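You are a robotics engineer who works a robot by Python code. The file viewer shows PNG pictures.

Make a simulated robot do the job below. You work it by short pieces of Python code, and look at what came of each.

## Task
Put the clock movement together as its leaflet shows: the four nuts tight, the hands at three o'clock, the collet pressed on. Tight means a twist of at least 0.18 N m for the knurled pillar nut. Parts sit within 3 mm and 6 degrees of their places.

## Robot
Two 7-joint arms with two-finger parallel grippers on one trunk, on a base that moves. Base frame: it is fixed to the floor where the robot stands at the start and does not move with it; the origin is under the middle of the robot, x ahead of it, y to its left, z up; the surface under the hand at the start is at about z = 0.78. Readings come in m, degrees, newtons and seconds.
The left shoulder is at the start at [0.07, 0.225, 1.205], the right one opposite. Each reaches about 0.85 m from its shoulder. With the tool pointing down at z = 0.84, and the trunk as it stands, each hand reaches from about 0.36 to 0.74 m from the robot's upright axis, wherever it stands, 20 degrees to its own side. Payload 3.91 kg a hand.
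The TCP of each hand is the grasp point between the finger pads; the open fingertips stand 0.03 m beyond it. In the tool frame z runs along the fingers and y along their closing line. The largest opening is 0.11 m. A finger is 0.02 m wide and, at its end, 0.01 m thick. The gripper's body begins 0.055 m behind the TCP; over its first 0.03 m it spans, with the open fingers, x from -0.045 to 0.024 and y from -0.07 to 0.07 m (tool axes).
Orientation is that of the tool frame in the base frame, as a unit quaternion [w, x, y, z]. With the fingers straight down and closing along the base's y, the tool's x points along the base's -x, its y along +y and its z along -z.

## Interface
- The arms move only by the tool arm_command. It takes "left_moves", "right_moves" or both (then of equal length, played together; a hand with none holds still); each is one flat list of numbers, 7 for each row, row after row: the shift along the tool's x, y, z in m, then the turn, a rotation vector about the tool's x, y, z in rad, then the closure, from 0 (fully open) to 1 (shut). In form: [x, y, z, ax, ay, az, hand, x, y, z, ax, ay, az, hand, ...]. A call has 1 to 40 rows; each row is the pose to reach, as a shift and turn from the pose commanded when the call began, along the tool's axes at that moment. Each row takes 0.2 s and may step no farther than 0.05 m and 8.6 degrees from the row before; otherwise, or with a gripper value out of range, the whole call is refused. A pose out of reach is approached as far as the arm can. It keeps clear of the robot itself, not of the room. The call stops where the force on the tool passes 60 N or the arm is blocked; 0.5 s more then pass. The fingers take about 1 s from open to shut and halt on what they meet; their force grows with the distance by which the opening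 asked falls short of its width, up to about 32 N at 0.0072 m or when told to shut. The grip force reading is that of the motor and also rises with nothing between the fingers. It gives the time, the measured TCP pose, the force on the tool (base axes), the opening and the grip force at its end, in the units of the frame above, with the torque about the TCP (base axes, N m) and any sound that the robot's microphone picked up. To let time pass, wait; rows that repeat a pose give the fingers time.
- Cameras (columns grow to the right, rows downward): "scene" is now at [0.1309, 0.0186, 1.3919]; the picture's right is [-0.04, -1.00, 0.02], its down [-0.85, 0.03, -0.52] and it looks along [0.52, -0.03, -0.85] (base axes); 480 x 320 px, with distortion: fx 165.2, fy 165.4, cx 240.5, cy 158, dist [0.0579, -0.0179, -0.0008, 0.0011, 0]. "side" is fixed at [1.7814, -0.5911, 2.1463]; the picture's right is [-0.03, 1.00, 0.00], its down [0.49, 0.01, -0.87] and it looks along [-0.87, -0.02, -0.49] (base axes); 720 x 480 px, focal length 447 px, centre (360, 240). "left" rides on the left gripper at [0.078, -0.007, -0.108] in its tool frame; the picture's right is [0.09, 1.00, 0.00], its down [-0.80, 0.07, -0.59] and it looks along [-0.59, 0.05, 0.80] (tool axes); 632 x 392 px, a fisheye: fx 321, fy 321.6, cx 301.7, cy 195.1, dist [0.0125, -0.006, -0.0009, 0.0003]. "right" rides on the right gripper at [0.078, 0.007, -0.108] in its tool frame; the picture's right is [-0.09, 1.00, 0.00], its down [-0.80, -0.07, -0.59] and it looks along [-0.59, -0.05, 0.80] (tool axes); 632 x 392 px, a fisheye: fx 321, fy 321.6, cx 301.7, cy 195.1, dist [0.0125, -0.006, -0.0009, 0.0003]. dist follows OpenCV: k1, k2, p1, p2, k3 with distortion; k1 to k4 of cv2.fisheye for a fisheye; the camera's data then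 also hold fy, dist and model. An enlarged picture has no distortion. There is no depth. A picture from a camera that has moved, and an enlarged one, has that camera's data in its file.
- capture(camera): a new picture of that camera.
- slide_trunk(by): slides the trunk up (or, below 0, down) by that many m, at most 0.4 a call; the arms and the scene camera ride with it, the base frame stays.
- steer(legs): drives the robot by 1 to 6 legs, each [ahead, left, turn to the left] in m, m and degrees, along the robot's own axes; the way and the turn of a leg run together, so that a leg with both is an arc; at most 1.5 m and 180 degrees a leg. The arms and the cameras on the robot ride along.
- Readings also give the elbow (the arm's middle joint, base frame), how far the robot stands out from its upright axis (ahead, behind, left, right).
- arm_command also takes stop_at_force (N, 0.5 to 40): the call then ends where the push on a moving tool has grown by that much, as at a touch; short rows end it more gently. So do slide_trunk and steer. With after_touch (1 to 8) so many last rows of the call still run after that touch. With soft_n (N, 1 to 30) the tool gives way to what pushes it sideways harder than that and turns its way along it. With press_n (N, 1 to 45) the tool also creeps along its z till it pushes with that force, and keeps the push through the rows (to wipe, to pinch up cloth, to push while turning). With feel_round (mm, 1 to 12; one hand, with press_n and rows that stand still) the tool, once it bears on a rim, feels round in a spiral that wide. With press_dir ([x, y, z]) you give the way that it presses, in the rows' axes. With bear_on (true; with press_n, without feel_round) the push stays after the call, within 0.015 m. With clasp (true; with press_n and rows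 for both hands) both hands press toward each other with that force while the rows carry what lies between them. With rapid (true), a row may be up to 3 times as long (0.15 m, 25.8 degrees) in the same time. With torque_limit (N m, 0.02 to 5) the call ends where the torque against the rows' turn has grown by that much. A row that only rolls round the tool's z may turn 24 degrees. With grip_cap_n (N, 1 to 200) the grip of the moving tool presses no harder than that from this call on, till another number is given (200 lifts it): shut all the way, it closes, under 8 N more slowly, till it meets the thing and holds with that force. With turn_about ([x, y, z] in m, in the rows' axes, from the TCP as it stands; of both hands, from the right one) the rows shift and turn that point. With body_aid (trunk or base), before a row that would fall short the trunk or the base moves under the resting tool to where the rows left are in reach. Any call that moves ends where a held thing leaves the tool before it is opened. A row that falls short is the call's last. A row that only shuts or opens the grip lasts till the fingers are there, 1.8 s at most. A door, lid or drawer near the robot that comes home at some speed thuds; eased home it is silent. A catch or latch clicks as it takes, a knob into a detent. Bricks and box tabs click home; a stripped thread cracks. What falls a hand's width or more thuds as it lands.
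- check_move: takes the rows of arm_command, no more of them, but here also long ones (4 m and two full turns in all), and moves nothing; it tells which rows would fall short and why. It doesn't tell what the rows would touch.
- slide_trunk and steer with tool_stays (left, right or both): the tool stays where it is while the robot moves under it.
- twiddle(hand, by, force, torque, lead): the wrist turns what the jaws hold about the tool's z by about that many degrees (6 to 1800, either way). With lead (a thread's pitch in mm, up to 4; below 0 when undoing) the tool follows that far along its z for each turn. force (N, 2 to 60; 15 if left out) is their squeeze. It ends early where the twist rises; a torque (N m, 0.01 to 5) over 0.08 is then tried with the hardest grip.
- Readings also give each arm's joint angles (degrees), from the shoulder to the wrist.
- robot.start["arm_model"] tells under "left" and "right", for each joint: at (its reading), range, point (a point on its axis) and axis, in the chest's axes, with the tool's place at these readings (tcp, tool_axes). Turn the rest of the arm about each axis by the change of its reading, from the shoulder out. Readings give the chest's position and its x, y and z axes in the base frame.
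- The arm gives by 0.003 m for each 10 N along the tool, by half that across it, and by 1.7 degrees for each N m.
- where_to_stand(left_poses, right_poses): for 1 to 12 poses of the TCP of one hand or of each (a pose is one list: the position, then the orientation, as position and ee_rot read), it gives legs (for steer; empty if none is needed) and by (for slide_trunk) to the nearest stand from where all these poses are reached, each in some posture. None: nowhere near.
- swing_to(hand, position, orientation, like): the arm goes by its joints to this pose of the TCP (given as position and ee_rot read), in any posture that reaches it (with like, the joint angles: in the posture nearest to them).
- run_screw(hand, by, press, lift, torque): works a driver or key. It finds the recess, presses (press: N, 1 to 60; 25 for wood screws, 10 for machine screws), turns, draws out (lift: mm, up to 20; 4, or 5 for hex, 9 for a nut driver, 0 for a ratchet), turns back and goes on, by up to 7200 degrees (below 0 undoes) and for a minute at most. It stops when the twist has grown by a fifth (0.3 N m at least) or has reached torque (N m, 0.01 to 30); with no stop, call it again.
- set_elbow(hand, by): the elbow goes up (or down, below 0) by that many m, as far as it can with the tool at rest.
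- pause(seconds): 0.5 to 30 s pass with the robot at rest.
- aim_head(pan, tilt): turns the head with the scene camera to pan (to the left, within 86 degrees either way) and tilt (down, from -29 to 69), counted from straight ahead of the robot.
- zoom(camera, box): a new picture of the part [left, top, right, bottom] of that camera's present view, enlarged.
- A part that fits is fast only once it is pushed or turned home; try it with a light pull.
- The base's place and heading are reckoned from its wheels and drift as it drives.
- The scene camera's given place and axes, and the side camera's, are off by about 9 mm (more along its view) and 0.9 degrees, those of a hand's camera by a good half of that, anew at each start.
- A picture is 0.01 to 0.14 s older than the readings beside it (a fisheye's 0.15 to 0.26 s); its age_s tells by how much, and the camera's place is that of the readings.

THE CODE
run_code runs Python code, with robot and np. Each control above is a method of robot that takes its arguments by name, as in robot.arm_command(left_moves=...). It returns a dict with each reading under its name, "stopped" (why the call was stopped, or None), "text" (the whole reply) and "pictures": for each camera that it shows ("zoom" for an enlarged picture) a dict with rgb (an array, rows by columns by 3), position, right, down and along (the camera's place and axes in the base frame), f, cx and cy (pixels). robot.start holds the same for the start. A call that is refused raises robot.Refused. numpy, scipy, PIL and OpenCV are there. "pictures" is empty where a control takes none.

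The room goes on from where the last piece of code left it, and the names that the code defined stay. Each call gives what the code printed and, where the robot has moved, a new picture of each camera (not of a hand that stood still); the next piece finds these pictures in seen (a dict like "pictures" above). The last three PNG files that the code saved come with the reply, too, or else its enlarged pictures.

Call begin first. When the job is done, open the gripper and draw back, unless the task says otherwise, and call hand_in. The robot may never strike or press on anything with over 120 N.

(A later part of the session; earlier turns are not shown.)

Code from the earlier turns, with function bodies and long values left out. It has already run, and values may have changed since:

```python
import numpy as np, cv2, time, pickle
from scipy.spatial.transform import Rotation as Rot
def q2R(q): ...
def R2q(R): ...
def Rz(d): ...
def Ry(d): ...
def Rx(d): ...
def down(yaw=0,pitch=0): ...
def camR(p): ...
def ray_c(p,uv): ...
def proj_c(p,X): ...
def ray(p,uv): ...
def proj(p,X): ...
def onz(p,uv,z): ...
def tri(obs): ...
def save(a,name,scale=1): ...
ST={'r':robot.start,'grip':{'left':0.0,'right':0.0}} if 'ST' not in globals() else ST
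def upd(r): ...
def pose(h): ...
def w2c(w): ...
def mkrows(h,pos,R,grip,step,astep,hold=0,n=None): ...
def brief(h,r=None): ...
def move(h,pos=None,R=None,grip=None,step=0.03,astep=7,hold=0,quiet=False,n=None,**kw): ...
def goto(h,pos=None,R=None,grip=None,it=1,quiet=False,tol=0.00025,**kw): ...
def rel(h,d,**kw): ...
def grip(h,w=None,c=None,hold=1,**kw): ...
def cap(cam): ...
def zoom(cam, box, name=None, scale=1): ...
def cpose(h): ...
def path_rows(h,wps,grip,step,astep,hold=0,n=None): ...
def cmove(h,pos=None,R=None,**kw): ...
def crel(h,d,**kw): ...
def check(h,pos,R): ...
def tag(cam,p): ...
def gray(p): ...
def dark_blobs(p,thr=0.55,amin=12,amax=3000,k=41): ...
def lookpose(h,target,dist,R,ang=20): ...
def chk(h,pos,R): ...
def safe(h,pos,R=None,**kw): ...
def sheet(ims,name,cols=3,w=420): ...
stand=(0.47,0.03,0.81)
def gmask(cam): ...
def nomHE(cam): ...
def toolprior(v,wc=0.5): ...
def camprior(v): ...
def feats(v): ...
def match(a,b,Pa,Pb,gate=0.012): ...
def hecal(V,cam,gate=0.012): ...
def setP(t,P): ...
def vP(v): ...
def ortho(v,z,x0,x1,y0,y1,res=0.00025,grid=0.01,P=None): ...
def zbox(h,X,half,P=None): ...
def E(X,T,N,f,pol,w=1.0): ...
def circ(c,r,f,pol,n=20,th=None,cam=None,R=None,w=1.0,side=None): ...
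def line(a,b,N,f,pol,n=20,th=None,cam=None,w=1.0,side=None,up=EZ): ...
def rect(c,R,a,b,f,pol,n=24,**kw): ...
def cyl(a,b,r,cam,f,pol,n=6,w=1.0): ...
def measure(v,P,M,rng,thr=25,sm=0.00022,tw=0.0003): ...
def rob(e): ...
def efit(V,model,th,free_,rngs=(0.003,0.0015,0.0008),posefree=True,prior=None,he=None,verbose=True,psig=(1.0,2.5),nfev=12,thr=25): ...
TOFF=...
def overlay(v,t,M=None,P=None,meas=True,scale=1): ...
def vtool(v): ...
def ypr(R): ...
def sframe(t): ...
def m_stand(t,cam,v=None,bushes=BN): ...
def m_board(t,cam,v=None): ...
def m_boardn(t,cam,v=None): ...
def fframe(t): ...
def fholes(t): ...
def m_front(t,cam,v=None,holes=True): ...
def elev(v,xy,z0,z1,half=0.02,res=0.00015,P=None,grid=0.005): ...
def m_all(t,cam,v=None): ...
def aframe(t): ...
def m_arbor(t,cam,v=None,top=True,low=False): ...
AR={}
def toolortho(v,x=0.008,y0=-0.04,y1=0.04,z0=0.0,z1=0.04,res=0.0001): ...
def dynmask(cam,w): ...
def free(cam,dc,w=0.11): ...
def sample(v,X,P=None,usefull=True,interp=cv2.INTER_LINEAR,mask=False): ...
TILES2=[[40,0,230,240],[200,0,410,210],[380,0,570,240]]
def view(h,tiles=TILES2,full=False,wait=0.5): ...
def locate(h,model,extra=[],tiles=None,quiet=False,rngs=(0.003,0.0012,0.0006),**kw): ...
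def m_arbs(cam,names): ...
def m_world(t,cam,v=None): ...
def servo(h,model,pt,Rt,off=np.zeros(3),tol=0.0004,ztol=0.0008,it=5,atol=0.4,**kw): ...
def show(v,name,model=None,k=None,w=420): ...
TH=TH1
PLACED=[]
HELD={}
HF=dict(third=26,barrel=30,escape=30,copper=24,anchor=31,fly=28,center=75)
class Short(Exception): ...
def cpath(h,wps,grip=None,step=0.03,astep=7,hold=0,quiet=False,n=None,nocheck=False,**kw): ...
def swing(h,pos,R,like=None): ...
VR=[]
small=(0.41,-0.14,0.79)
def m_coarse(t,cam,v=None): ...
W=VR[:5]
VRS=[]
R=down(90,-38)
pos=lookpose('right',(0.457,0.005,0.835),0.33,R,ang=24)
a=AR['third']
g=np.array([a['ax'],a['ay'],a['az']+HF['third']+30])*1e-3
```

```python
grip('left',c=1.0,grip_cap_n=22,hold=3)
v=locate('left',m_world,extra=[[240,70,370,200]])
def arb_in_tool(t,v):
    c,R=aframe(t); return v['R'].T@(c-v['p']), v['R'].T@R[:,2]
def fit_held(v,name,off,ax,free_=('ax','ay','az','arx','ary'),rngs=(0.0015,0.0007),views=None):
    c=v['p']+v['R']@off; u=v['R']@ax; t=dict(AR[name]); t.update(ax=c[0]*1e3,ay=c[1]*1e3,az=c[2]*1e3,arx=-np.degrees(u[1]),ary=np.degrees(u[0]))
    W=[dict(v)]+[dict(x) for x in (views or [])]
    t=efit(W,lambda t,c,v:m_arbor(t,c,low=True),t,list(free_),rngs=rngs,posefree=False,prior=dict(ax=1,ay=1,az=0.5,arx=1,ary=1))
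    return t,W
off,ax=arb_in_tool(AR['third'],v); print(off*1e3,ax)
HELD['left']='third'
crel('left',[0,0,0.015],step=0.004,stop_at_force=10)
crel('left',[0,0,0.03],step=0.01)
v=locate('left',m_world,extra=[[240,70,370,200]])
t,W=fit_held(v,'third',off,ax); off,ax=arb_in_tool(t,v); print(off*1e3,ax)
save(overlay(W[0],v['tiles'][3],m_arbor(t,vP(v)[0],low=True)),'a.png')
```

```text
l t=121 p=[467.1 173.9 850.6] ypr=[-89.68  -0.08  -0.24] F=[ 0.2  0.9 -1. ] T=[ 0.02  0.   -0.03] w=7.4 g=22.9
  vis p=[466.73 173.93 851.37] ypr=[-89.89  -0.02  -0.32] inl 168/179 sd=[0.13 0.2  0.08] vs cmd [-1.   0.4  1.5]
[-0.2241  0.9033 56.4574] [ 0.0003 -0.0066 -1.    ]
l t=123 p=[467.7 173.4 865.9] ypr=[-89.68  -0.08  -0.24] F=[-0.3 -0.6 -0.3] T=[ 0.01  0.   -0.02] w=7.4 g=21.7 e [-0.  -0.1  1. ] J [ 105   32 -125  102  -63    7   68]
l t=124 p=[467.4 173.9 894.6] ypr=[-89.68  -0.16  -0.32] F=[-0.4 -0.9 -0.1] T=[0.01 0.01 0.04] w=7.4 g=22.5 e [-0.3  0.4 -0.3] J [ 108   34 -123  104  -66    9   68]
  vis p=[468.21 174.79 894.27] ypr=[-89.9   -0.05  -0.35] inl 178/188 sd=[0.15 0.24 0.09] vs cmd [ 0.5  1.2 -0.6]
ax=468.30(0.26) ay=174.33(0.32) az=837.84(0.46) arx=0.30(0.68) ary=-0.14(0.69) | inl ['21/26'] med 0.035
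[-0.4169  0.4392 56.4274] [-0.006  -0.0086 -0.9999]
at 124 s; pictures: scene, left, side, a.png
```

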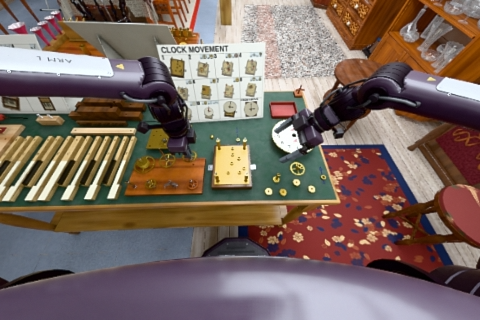

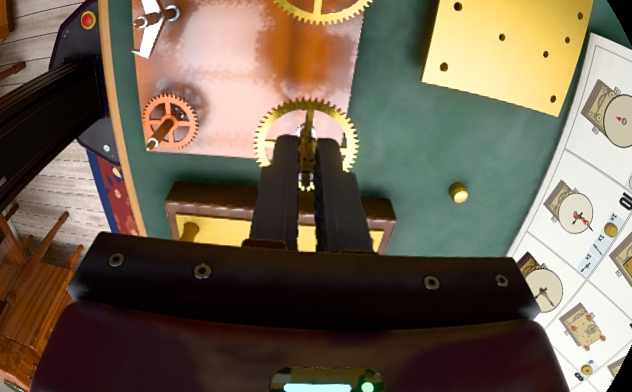

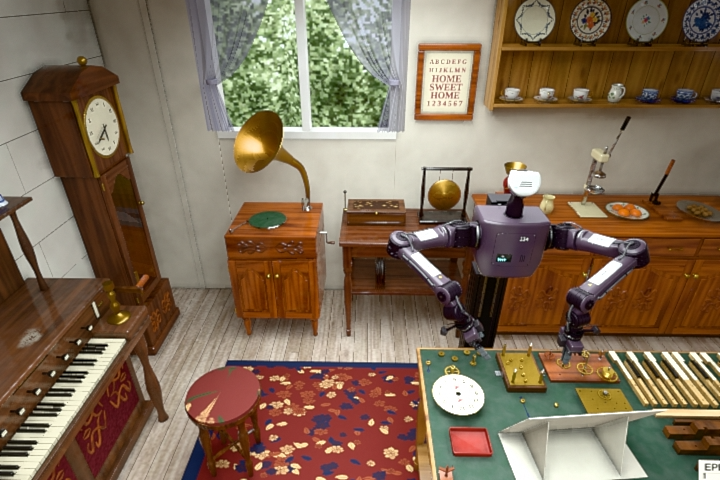

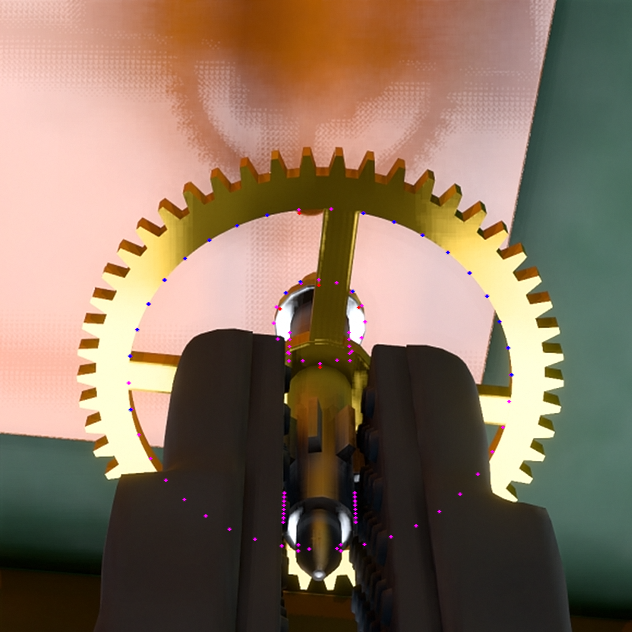

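```python
def bush(n):
    c,R=sframe(TH); return c+R@np.array([TH[n+'x'],TH[n+'y'],TH['bh']])*1e-3
def side_look(X,half=0.03,h='right',wait=0.5):
    return locate(h,m_world,extra=[zbox(h,X,half,vP(ST['v'+h]))],quiet=True,wait=wait)
b=bush('third'); Rt=down(-90); p0=cpose('left')[0]
top=b-Rt@off; top[2]=0.96
cpath('left',[([p0[0],p0[1],0.96],None),(top,None)])
cmove('left',b+[0,0,0.016]-Rt@off,step=0.012)
v=servo('left',m_world,b+[0,0,0.014],Rt,off=off,extra=[[240,70,370,200]],tol=0.0006,ztol=0.0015)
vo=side_look(b+[0,0,0.025],0.035)
t,W=fit_held(v,'third',off,ax,views=[vo]); off,ax=arb_in_tool(t,v); print(off*1e3,ax,b*1e3)
sheet([overlay(W[0],v['tiles'][3],m_arbor(t,vP(v)[0],low=True)),overlay(W[1],vo['tiles'][3],m_arbor(t,vP(vo)[0],low=True))[::-1,::-1],elev(vo,b[:2],0.81,0.885,0.0375,0.00012)],'a.png',3,500)
```

```text
l t=127 p=[477.9  -9.2 959.4] ypr=[-89.68   0.08  -0.4 ] F=[ 0.5 -0.6 -0.5] T=[-0.01 -0.01  0.01] w=7.4 g=22.8 e [ 0.4 -0.2 -0.6] J [ 110    4 -112   86  -72   21   82]
l t=128 p=[476.9 -10.5 897.4] ypr=[-89.68  -0.16  -0.32] F=[ 0.1 -0.1 -0.6] T=[0.   0.03 0.01] w=7.4 g=22.5 e [-0.6 -1.5  0.4] J [ 103    3 -116   84  -67   15   81]
  servo e=[ 1.83  0.48 -3.01] a=[ 0.06 -0.38 -0.12] inl 260/269
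  servo e=[-0.1   0.32 -0.7 ] a=[ 0.13  0.06 -0.13] inl 253/262
ax=478.45(0.17) ay=-9.82(0.23) az=839.66(0.16) arx=0.48(0.70) ary=-0.62(0.26) | inl ['9/13', '28/36'] med 0.151
[-0.4635  0.8762 56.0267] [-0.0106 -0.0098 -0.9999] [477.9188  -9.46   824.5518]
at 130 s; pictures: scene, left, side, a.png
```

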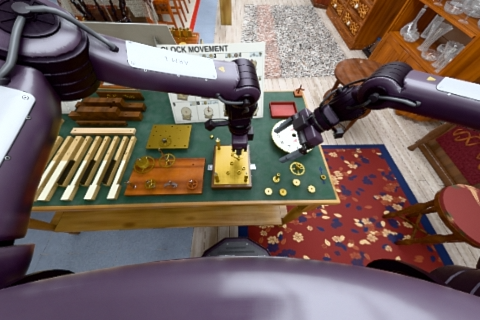

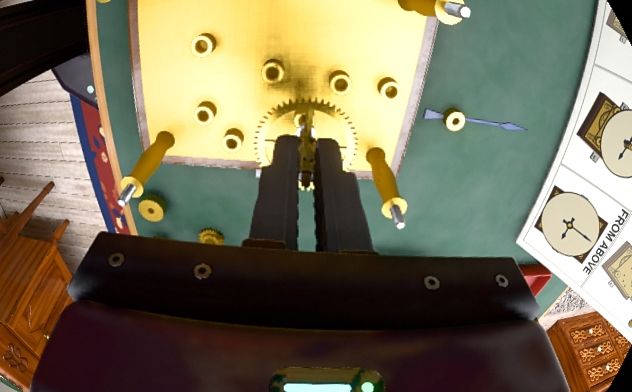

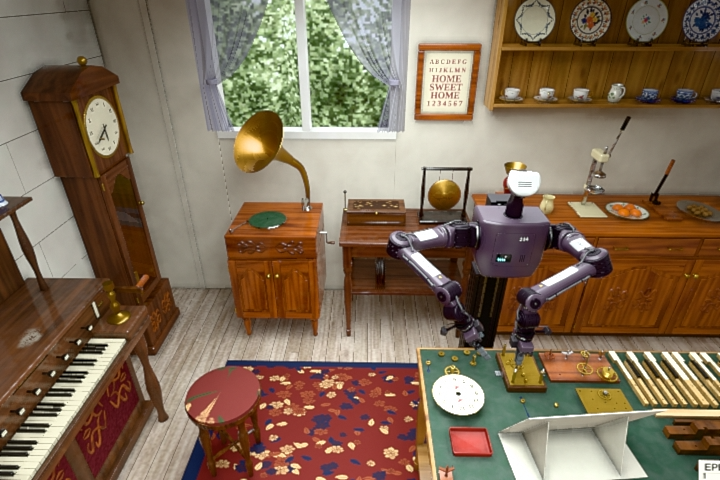

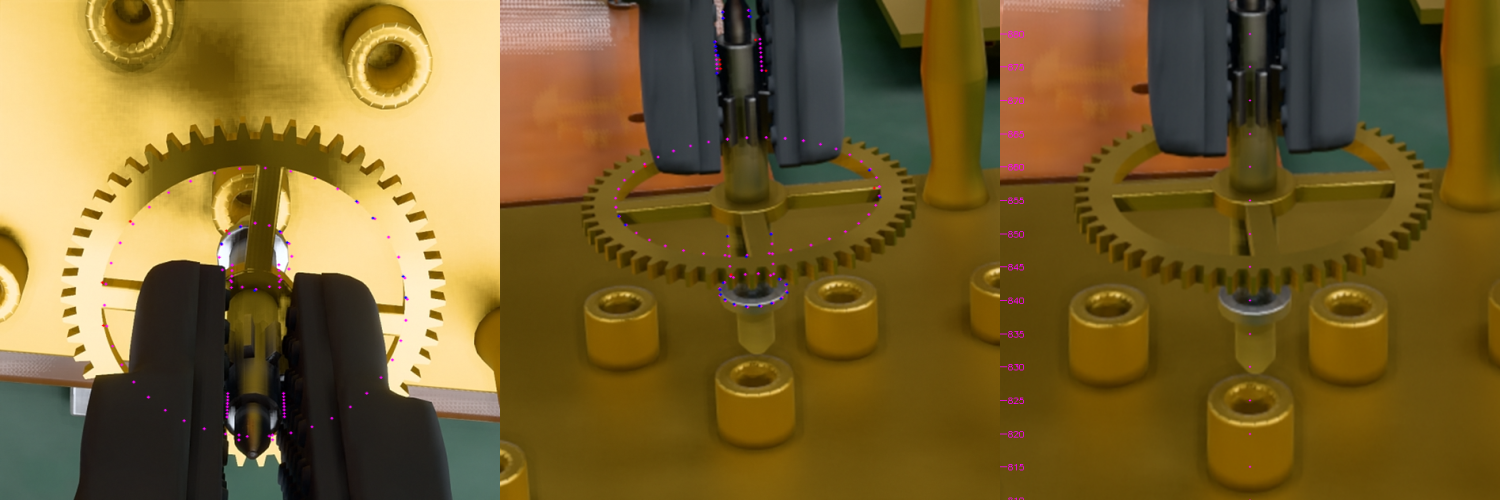

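```python
crel('left',[-0.0006,0.0002,-0.010],step=0.001,stop_at_force=4)
v=locate('left',m_world); print('collar',(v['p']+v['R']@off-b)*1e3, ST['r'].get('left_mean force'))
crel('left',[0,0,-0.0065],step=0.0006,stop_at_force=3)
v=locate('left',m_world); print('collar',(v['p']+v['R']@off-b)*1e3, ST['r'].get('left_mean force'))
vo=side_look(b+[0,0,0.02],0.035)
save(elev(vo,b[:2],0.81,0.88,0.035,0.00014),'a.png')
```

```text
l t=133 p=[478.   -9.2 884.9] ypr=[-89.68  -0.16  -0.  ] F=[0.6 0.  0.2] T=[-0.03 -0.03  0.01] w=7.4 g=22.5 e [-0.3 -0.8  0.9] J [ 102    3 -117   84  -65   15   82]
  vis p=[477.19  -8.42 885.65] ypr=[-89.87  -0.16   0.09] inl 243/260 sd=[0.17 0.15 0.09] vs cmd [-1.1  0.   1.7]
collar [0.2433 0.4263 5.075 ] [0.37, -0.03, -0.46]
(resync) l t=136 p=[478.2  -8.7 880.5] ypr=[-89.68  -0.24   0.08] F=[ 1.7 -0.1 -1.4] T=[-0.07 -0.05  0.03] w=7.4 g=22.7 STOP:stopped in row 10 (left hand): the force on the tool changed by as much as was asked; the commanded pose now lies on the row's line, as far along as the tool got e [-0.1 -0.3  3. ] J [ 102    3 -118   84  -65   14   82]
  vis p=[477.47  -8.3  881.21] ypr=[-89.85  -0.19   0.12] inl 237/246 sd=[0.18 0.15 0.09] vs cmd [-0.7  0.4 -0.3]
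collar [0.5544 0.5132 0.6311] [0.07, -0.57, -0.38]
at 137 s; pictures: scene, left, side, a.png
```

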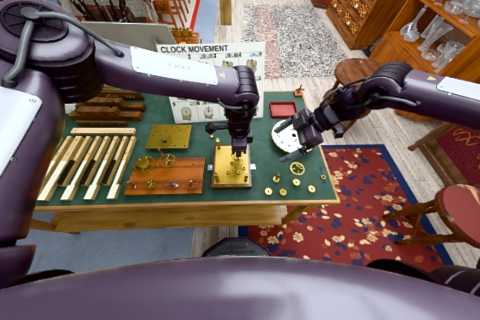

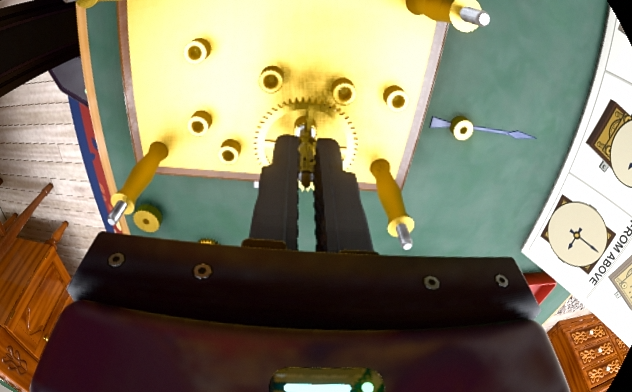

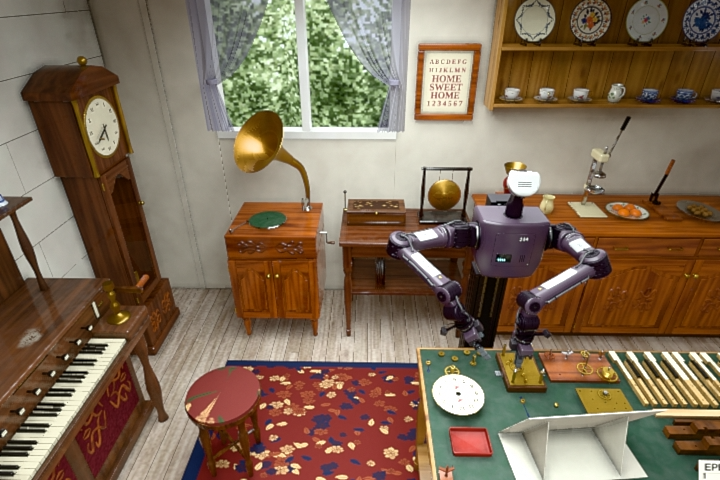

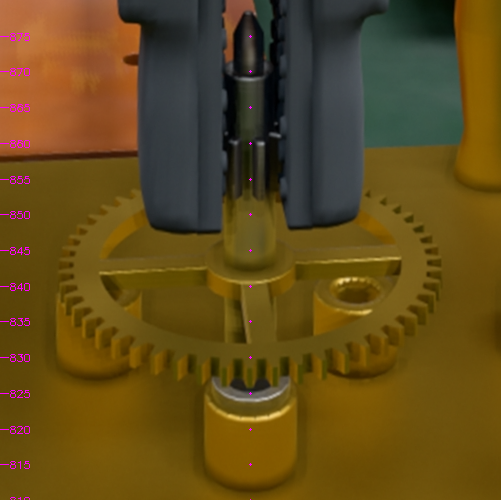

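```python
def release(name,w=0.018):
    grip('left',w,hold=2); PLACED.append(name); HELD['left']=None
    crel('left',[0,0,0.03 if name!='center' else 0.05],step=0.006,stop_at_force=5)
    crel('left',[0,0,0.03],step=0.015,quiet=True)
def standing(name):
    b=bush(name); v=locate('left',m_world,quiet=True,extra=[zbox('left',b+[0,0,0.025],0.04)]); vo=side_look(b+[0,0,0.025],0.035,wait=0)
    t=dict(AR[name]); t.update(ax=b[0]*1e3,ay=b[1]*1e3,az=b[2]*1e3,arx=0,ary=0); W=[dict(v),dict(vo)]
    t=efit(W,lambda t,c,v:m_arbor(t,c),t,['ax','ay','az','arx','ary'],rngs=(0.0015,0.0007),posefree=False,prior=dict(ax=0.3,ay=0.3,az=0.5,arx=2,ary=2),verbose=False)
    c,R=aframe(t); print(name,'foot',np.round((c-b)*1e3,2),'top',np.round((c+R[:,2]*0.05-b)*1e3,2),[(w['nin'],w['nall']) for w in W])
    return [elev(vo,b[:2],0.81,0.885,0.035,0.00016),elev(v,b[:2],0.81,0.885,0.035,0.00016)]
def pick(name,yaw=-90,cap=22,w=0.024):
    a=AR[name]; g=np.array([a['ax'],a['ay'],a['az']+HF[name]+30])*1e-3; Rt=down(yaw); p0=cpose('left')[0]; zt=0.975
    up=0.035 if name!='center' else 0.05
    cpath('left',[([p0[0],p0[1],max(zt,p0[2])],None),([g[0],g[1],zt],Rt)],grip=w2c(w),quiet=True)
    cmove('left',g+[0,0,up],Rt,step=0.02)
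    v=servo('left',m_world,g+[0,0,up],Rt,tol=0.0015,ztol=0.003,it=2,atol=0.6)
    if v is None: raise Exception('fit')
    r=crel('left',np.array([0,0,-up])+v['e']*0.5,step=0.005,stop_at_force=5)
    if r.get('stopped'): raise Exception('touch')
    v=servo('left',m_world,g,Rt,tol=0.0005,ztol=0.001,it=6)
    if v is None: raise Exception('fit')
    grip('left',c=1.0,grip_cap_n=cap,hold=3)
    v=locate('left',m_world); off,ax=arb_in_tool(a,v); print('off',off*1e3,ax); HELD['left']=name
    r=crel('left',[0,0,0.015],step=0.004,stop_at_force=10)
    if r.get('stopped'): raise Exception('stuck')
    crel('left',[0,0,0.025],step=0.01)
    v=locate('left',m_world,extra=[[215,40,395,220]],quiet=True)
    t,W=fit_held(v,name,off,ax); off2,ax2=arb_in_tool(t,v); print('held',off2*1e3,ax2)
    return off2,ax2,overlay(W[0],v['tiles'][3],m_arbor(t,vP(v)[0],low=True))
release('third'); ims=standing('third')
off,ax,im=pick('barrel',cap=30)
sheet(ims+[im],'a.png',3,437)
```

```text
l t=138 p=[478.6  -8.4 880.6] ypr=[-89.68   0.24  -0.24] F=[-0.5 -0.1 -0.3] T=[0.01 0.   0.  ] w=18.6 g=0.1
l t=140 p=[477.6  -9.  910.2] ypr=[-89.68   0.24  -0.08] F=[-0.3  0.4  0.4] T=[-0.03 -0.01  0.02] w=18.6 g=0.1 e [-0.6 -0.3 -1.3] J [ 105    3 -115   85  -68   16   82]
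third foot [-0.08  0.02  0.25] top [ 0.08  0.29 50.25] [(36, 41), (20, 25)]
l t=146 p=[469.8 359.2 888.2] ypr=[-89.84  -0.16   0.16] F=[-0.9  0.8  0.4] T=[0.02 0.02 0.  ] w=23.5 g=0.0 e [ 2.1  0.5 -1.7] J [ 111   59 -128  100  -69    6   38]
  servo e=[-1.69 -0.65  1.63] a=[0.15 0.18 0.05] inl 275/281
  servo e=[ 0.02 -0.03 -0.2 ] a=[0.16 0.18 0.05] inl 283/286
l t=150 p=[467.2 358.3 854.6] ypr=[-89.84   0.     0.  ] F=[ 0.8 -0.9 -1.1] T=[ 0.06 -0.01  0.  ] w=23.5 g=0.1 e [ 1.1  0.3 -1.8] J [ 104   59 -126   98  -66    3   38]
  servo e=[ 0.95 -0.26 -0.28] a=[0.1  0.18 0.07] inl 217/217
  servo e=[-0.21  0.29 -0.45] a=[0.11 0.19 0.07] inl 211/216
l t=153 p=[467.7 358.4 855.4] ypr=[-89.84  -0.16   0.16] F=[-0.1  0.5  0.5] T=[-0.02 -0.01 -0.01] w=6.2 g=32.0
  vis p=[467.66 359.   855.35] ypr=[-90.07  -0.11   0.19] inl 222/225 sd=[0.14 0.18 0.12] vs cmd [ 0.7  1.3 -0.8]
off [-0.2222 -0.1309 60.442 ] [-0.0004  0.0033 -1.    ]
l t=154 p=[468.3 357.9 870.1] ypr=[-89.84  -0.24   0.24] F=[ 0.9  0.  -1.1] T=[-0.01  0.02  0.  ] w=6.2 g=32.0 e [ 1.3  0.2 -1.1] J [ 106   60 -125   99  -69    4   38]
l t=155 p=[468.3 358.5 892.9] ypr=[-89.84  -0.16   0.16] F=[ 0.4  0.9 -1.6] T=[ 0.01 -0.01  0.  ] w=6.2 g=31.8 e [ 1.3  0.8 -3.3] J [ 109   61 -123  100  -72    5   38]
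ax=468.22(0.10) ay=359.20(0.16) az=834.21(0.32) arx=0.12(0.33) ary=0.07(0.29) | inl ['34/37'] med 0.034
held [-0.018  -0.0472 60.4212] [-0.0054  0.0043 -1.    ]
at 156 s; pictures: scene, left, side, a.png
```

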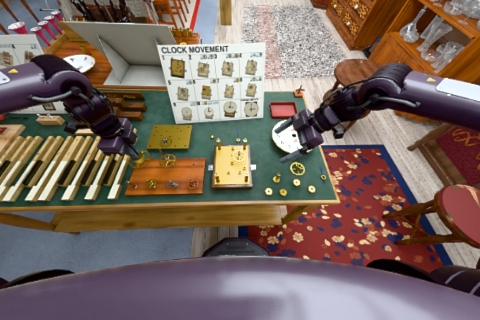

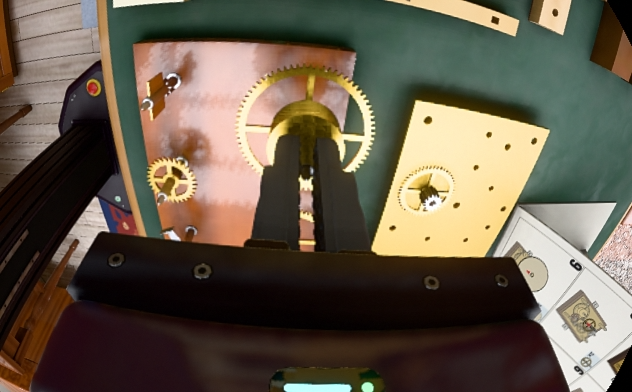

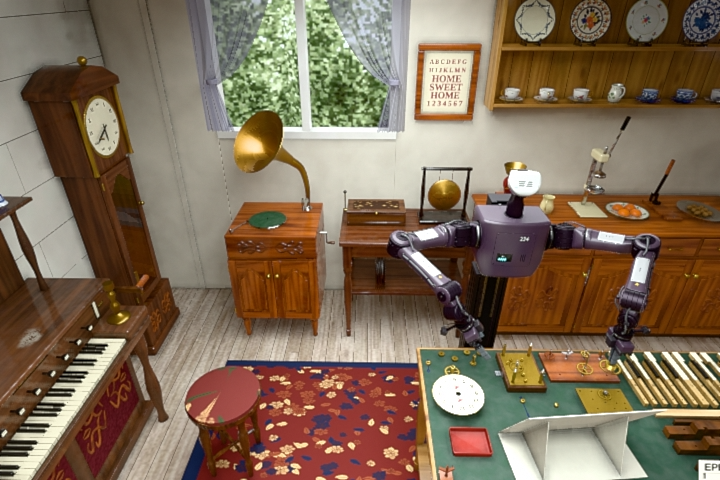

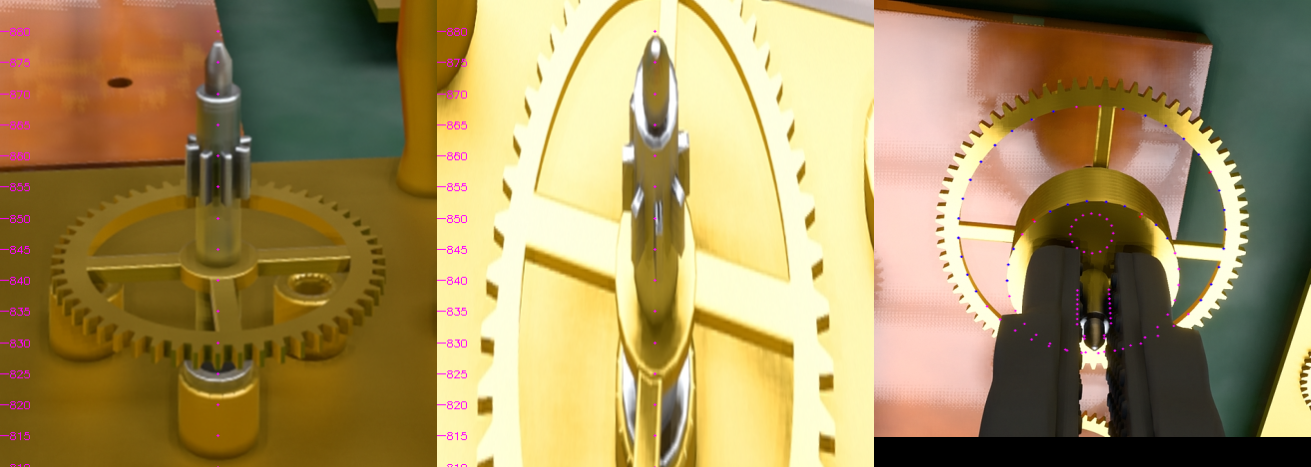

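```python
def carry(name,off,yaw=-90,aside=(0,0),h1=0.075,h2=0.016):
    b=bush(name); Rt=down(yaw); p0=cpose('left')[0]; A=np.array([aside[0],aside[1],0])
    top=b+A-Rt@off; top[2]=0.94+off[2]
    cpath('left',[([p0[0],p0[1],top[2]],None),(top,Rt)],quiet=True)
    cmove('left',b+A+[0,0,h1]-Rt@off,step=0.012)
    v=servo('left',m_world,b+A+[0,0,h1],Rt,off=off,tol=0.001,ztol=0.003,it=3)
    if v is None: raise Exception('fit')
    r=crel('left',np.array([0,0,h2-h1])+0.5*v['e'],step=0.003,stop_at_force=3)
    if r.get('stopped'): raise Exception('touch')
    v=servo('left',m_world,b+A+[0,0,h2],Rt,off=off,tol=0.0005,ztol=0.0012,it=5)
    if v is None: raise Exception('fit')
    return v
def where(name,off):
    v=locate('left',m_world,quiet=True); d=v['p']+v['R']@off-bush(name); print('  foot',np.round(d*1e3,2),'F',ST['r'].get('left_mean force'),'inl',v['nin'],v['nall']); return d
def side(name,z0=0.81,z1=0.89):
    b=bush(name); vo=side_look(b+[0,0,0.025],0.04,wait=0); return elev(vo,b[:2],z0,z1,0.04,0.00016)
def lower(name,off,to,step=0.001,f=3,lat=True):
    d=where(name,off); mv=np.array([-d[0]*0.7*lat,-d[1]*0.7*lat,to-d[2]])
    r=crel('left',mv,step=step,stop_at_force=f,quiet=True); return r,where(name,off)
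v=carry('barrel',off,aside=(0.001,-0.001))
im1=side('barrel')
r,d=lower('barrel',off,0.005)
if not r.get('stopped'): r,d=lower('barrel',off,-0.0015,step=0.0006)
sheet([im1,side('barrel')],'a.png',2,500)
```

```text
l t=161 p=[418.2  30.8 958.3] ypr=[-89.92  -0.16   0.16] F=[ 0.1  0.8 -1. ] T=[ 0.02 -0.02  0.04] w=6.2 g=31.9 e [ 0.9 -0.9 -1.7] J [ 112   14 -112  106  -69   16   91]
  servo e=[ 0.48  0.07 -0.  ] a=[0.18 0.07 0.03] inl 216/223
l t=166 p=[417.9  32.2 900.3] ypr=[-89.92  -0.16   0.16] F=[ 0.1 -0.1 -2.3] T=[-0.01  0.03 -0.01] w=6.2 g=31.8 e [ 0.3  0.5 -0.7] J [ 106   13 -117  104  -65   10   90]
  servo e=[-0.33 -0.22  0.19] a=[0.19 0.04 0.02] inl 166/169
  foot [ 1.48 -0.8  15.92] F [-0.24, 0.27, -1.84] inl 166 169
(resync) l t=169 p=[416.6  31.  891.1] ypr=[-89.84   0.08   0.24] F=[ 1.   1.4 -2.9] T=[ 0.12 -0.08  0.  ] w=6.2 g=32.3 STOP:stopped in row 10 (left hand): the force on the tool changed by as much as was asked; the commanded pose now lies on the row's line, as far along as the tool got e [ 0.1 -1.3  1.1] J [ 105   12 -117  104  -64    9   90]
  foot [-0.35 -0.1   7.86] F [0.84, 1.44, -2.43] inl 166 173
at 169 s; pictures: scene, left, side, a.png
```

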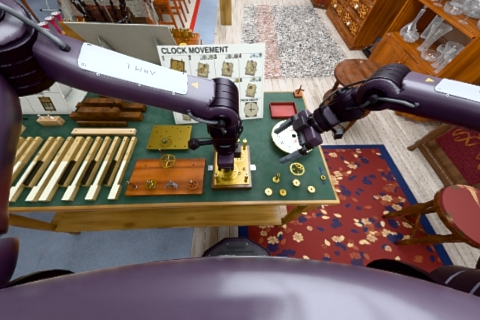

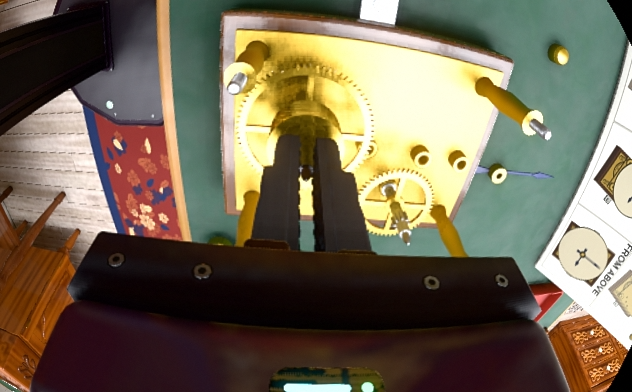

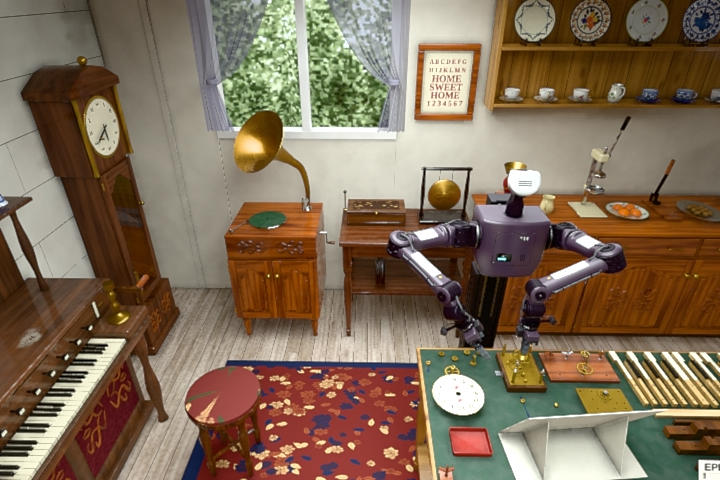

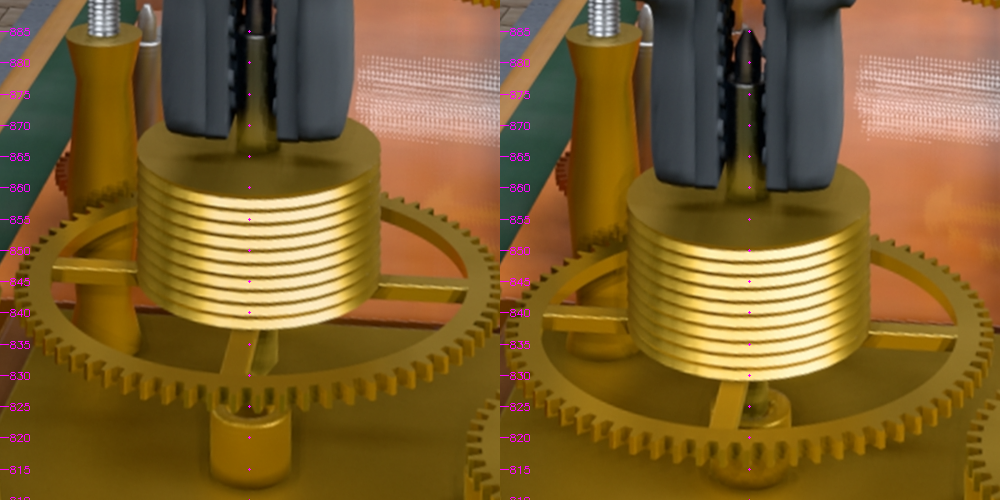

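```python
def seat(name,off,n=4,f=4):
    for i in range(n):
        r,d=lower(name,off,-0.0012,step=0.0008,f=f)
        F=np.array(ST['r']['left_mean force'])
        if d[2]<0.0008: return True
        if F[2]>3: return False
    return False
ok=seat('barrel',off); print(ok)
if ok:
    release('barrel'); ims=standing('barrel')
    sheet(ims,'a.png',2,437)
```

```text
foot [-0.36 -0.12  7.9 ] F [0.61, 2.57, -2.3] inl 169 174
(resync) l t=173 p=[416.9  32.3 885.2] ypr=[-90.    -0.16   0.16] F=[ 0.6 -0.2 -1. ] T=[-0.01  0.    0.01] w=6.2 g=32.3 STOP:stopped in row 12 (left hand): the force on the tool changed by as much as was asked; the commanded pose now lies on the row's line, as far along as the tool got e [0.  1.2 2.2] J [ 104   12 -118  103  -64    8   89]
  foot [-0.38  0.26  0.55] F [0.34, -0.15, -1.86] inl 168 178
True
l t=175 p=[417.2  34.  885.2] ypr=[-89.76  -0.32   0.16] F=[ 0.5 -0.2 -0.5] T=[ 0.02  0.03 -0.06] w=18.4 g=0.1
l t=176 p=[416.2  32.8 915.7] ypr=[-89.76  -0.32   0.16] F=[ 0.1 -0.4 -0.1] T=[-0.03  0.   -0.02] w=18.4 g=0.0 e [-0.7  0.5 -0.5] J [ 107   14 -115  105  -66   11   90]
barrel foot [0.04 0.23 0.42] top [ 0.12  0.19 50.42] [(73, 75), (50, 62)]
at 178 s; pictures: scene, left, side, a.png
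```

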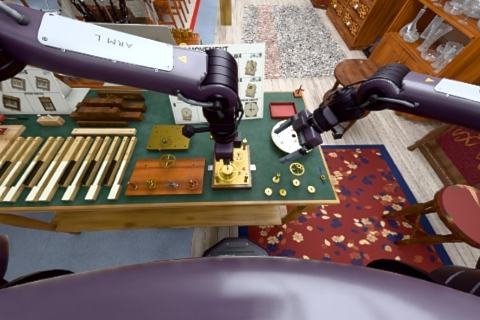

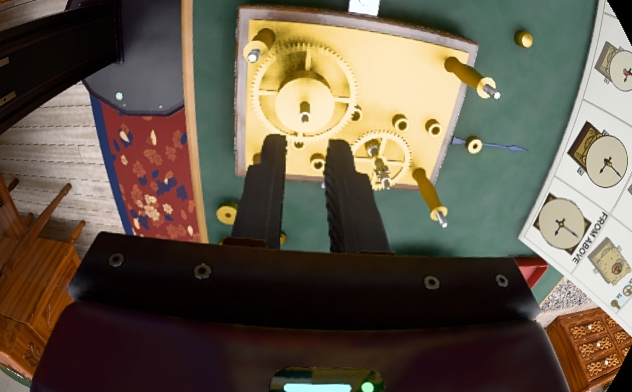

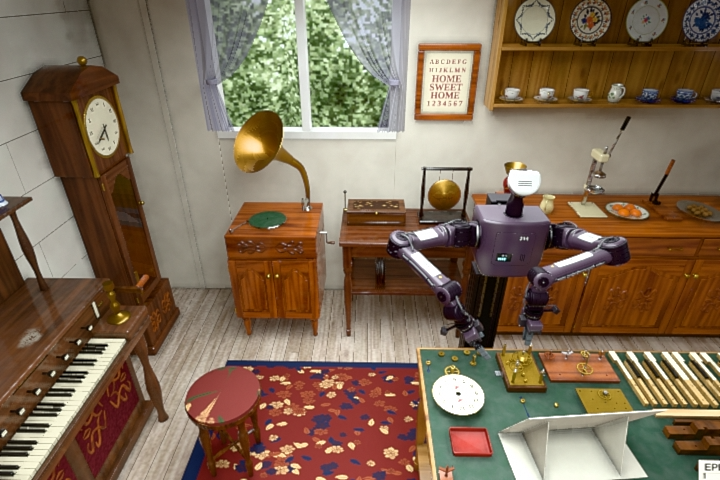

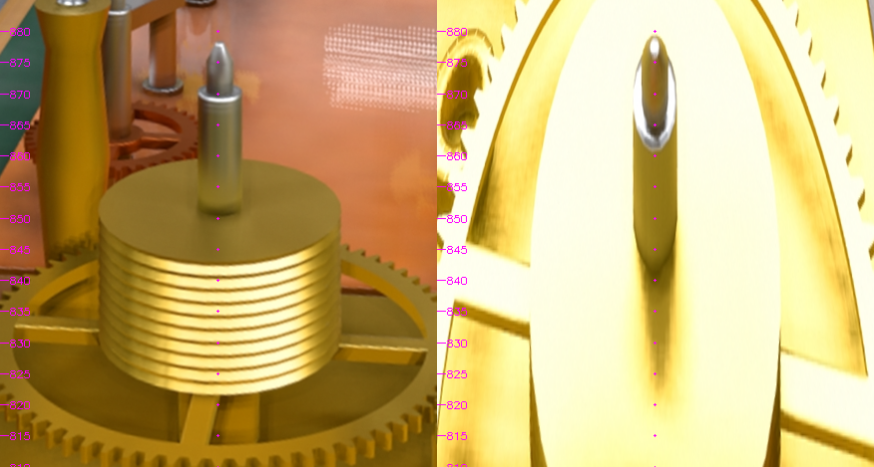

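```python
off,ax,im=pick('escape')
v=carry('escape',off,aside=(0.0012,0.0016),h2=0.0135)
sheet([im,side('escape')],'a.png',2,450)
```

```text
l t=182 p=[377.7 306.4 889.4] ypr=[-89.84  -0.08   0.08] F=[ 0.1  0.1 -0.3] T=[ 0.04  0.01 -0.02] w=24.6 g=0.1 e [ 0.1  0.6 -0.5] J [ 114   66 -130  122  -71   -2   53]
  servo e=[-0.14 -1.21  1.26] a=[0.06 0.03 0.05] inl 276/278
l t=184 p=[377.3 305.1 852.8] ypr=[-89.84   0.     0.  ] F=[-0.1  0.7 -0.5] T=[-0.02  0.    0.02] w=24.6 g=0.0 e [-0.3 -0.1 -2.7] J [ 104   66 -125  119  -69   -6   51]
  servo e=[-0.26 -0.16  0.67] a=[0.05 0.05 0.04] inl 156/161
l t=187 p=[377.5 305.  852.9] ypr=[-90.     0.    -0.16] F=[-1.6 -0.1  0.1] T=[0.   0.06 0.  ] w=5.8 g=19.1
  vis p=[378.13 305.79 854.25] ypr=[-90.18  -0.01  -0.12] inl 146/151 sd=[0.13 0.26 0.13] vs cmd [ 0.6  0.6 -1.3]
off [ 0.0109 -0.3621 59.3409] [ 0.0032 -0.0015 -1.    ]
l t=189 p=[376.6 305.2 869.7] ypr=[-90.    -0.16   0.  ] F=[ 0.1 -0.4  0.3] T=[-0.02  0.    0.02] w=5.7 g=19.8 e [-1.   0.  -0.8] J [ 106   67 -123  121  -71   -5   51]
l t=190 p=[377.1 306.6 894.6] ypr=[-90.   0.   0.] F=[0.4 0.4 0.4] T=[ 0.02 -0.01  0.01] w=5.7 g=19.2 e [-0.5  1.4 -0.9] J [ 108   68 -121  122  -75   -2   52]
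ax=377.83(0.25) ay=306.51(0.49) az=835.03(0.49) arx=-0.49(0.80) ary=-0.04(0.77) | inl ['5/7'] med 0.065
held [ 0.121   0.1125 59.3381] [ 0.0082 -0.0013 -1.    ]
l t=195 p=[498.5  18.4 957.7] ypr=[-90.     0.    -0.16] F=[-0.9 -0.1  0.1] T=[-0.01  0.    0.02] w=5.7 g=19.6 e [ 1.1  1.4 -1.2] J [ 111    7 -117   86  -68   22   78]
  servo e=[ 0.77 -1.09  1.29] a=[ 0.04 -0.11  0.19] inl 237/241
  servo e=[-0.71  0.59  0.38] a=[ 0.04 -0.1   0.19] inl 234/237
l t=201 p=[496.2  15.7 896.6] ypr=[-90.     0.    -0.16] F=[ 0.4  0.7 -0.3] T=[-0.01  0.    0.03] w=5.7 g=19.8 e [-1.6 -0.5 -2.3] J [ 104    5 -119   83  -64   17   78]
  servo e=[0.93 0.84 0.03] a=[ 0.05 -0.14  0.2 ] inl 195/210
  servo e=[ 0.17 -0.47 -0.57] a=[ 0.05 -0.12  0.18] inl 204/215
  servo e=[-0.32 -0.45 -0.08] a=[ 0.07 -0.12  0.22] inl 200/212
  servo e=[-0.28 -0.53  0.07] a=[ 0.06 -0.14  0.19] inl 200/212
  servo e=[ 0.29  0.34 -0.4 ] a=[ 0.05 -0.14  0.2 ] inl 201/213
at 206 s; pictures: scene, left, side, a.png
```

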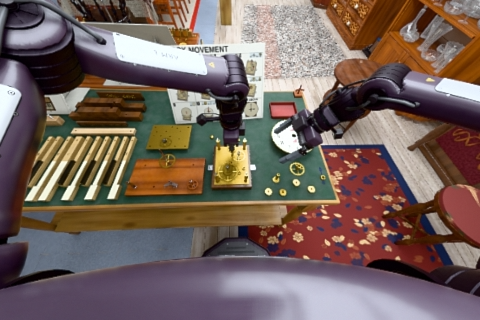

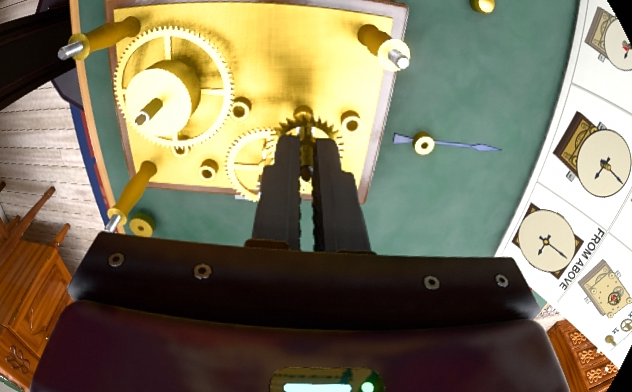

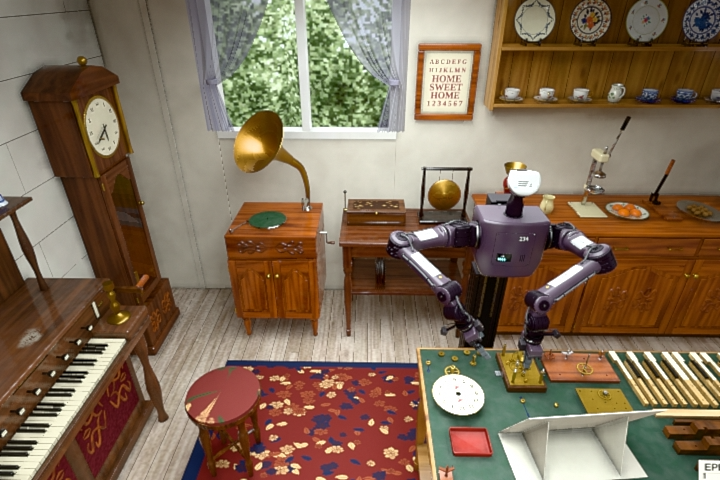

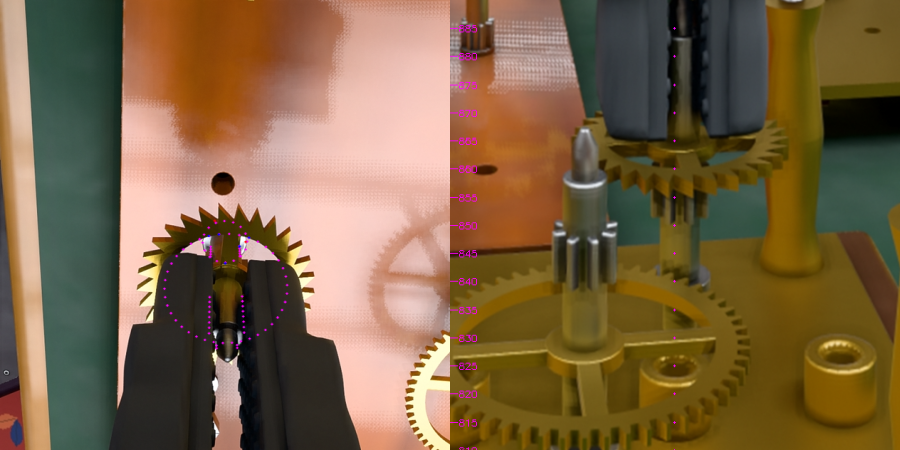

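```python
b=bush('escape')
v=servo('left',m_world,b+[0.0002,0.0002,0.0125],down(-90),off=off,tol=0.0005,ztol=0.0012,it=4)
r,d=lower('escape',off,0.007)
ok=seat('escape',off,f=3); print(ok)
save(side('escape'),'a.png')
```

```text
servo e=[-1.23 -0.08 -0.85] a=[ 0.03 -0.14  0.2 ] inl 195/204
  servo e=[ 0.3  -0.46 -0.25] a=[ 0.05 -0.14  0.18] inl 196/210
  servo e=[ 0.36 -0.42 -0.25] a=[ 0.05 -0.14  0.19] inl 197/211
  servo e=[-0.19 -0.56  0.31] a=[ 0.05 -0.13  0.19] inl 193/206
  servo e=[ 0.41  0.3  -0.13] a=[ 0.05 -0.13  0.2 ] inl 193/205
  foot [-0.2  -0.07 12.64] F [0.29, 0.43, -0.26] inl 193 205
(resync) l t=212 p=[497.8  14.6 892.2] ypr=[-90.    -0.08  -0.24] F=[0.5 0.2 0.2] T=[ 0.03 -0.02 -0.01] w=5.7 g=19.0 STOP:stopped in row 6 (left hand): the force on the tool changed by as much as was asked; the commanded pose now lies on the row's line, as far along as the tool got e [ 0.1 -0.1  0.4] J [ 105    4 -120   83  -63   18   79]
  foot [-0.15 -0.63  8.93] F [0.28, 0.22, -0.33] inl 191 202
  foot [-0.11 -0.55  8.92] F [0.26, 0.0, -0.2] inl 191 204
(resync) l t=214 p=[498.   14.2 891.7] ypr=[-90.     0.16  -0.16] F=[0.3 1.  1.4] T=[0.12 0.01 0.02] w=5.7 g=19.7 STOP:stopped in row 4 (left hand): the force on the tool changed by as much as was asked; the commanded pose now lies on the row's line, as far along as the tool got e [ 0.1 -0.8  8.6] J [ 104    4 -121   83  -63   18   79]
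  foot [ 0.06 -0.82  8.43] F [-0.05, 1.73, 1.32] inl 191 203
  foot [ 0.06 -0.82  8.43] F [-0.46, 2.16, 1.74] inl 191 203
(resync) l t=217 p=[497.7  14.1 891.8] ypr=[-90.     0.08   0.08] F=[ 0.9  1.4 -0.2] T=[ 0.09 -0.03  0.  ] w=5.7 g=20.2 STOP:stopped in row 4 (left hand): the force on the tool changed by as much as was asked; the commanded pose now lies on the row's line, as far along as the tool got e [-0.3 -0.7  8.7] J [ 104    4 -120   83  -63   17   79]
  foot [ 0.07 -0.98  8.53] F [-0.15, 0.93, 0.92] inl 191 203
  foot [ 0.1  -0.74  8.28] F [-0.65, 0.79, 0.74] inl 191 203
(resync) l t=219 p=[497.6  14.7 890.9] ypr=[-90.     0.16  -0.16] F=[-0.3  2.1 -0.7] T=[ 0.13  0.03 -0.01] w=5.7 g=19.6 STOP:stopped in row 4 (left hand): the force on the tool changed by as much as was asked; the commanded pose now lies on the row's line, as far along as the tool got e [-0.   0.1  7.6] J [ 104    4 -120   82  -63   18   78]
  foot [ 0.19 -0.41  7.54] F [-0.54, 2.23, -0.22] inl 187 199
  foot [ 0.19 -0.43  7.56] F [-0.67, 2.36, -0.41] inl 189 200
(resync) l t=223 p=[496.9  15.2 883.4] ypr=[-90.     0.08  -0.08] F=[ 0.   0.9 -1.2] T=[0.01 0.02 0.  ] w=5.7 g=19.7 STOP:stopped in row 11 (left hand): the force on the tool changed by as much as was asked; the commanded pose now lies on the row's line, as far along as the tool got e [-0.6  0.2  0.3] J [ 104    4 -121   82  -63   17   78]
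  foot [ 0.26 -0.49  0.36] F [-0.08, -0.09, -0.04] inl 183 189
True
at 223 s; pictures: scene, left, side, a.png
```

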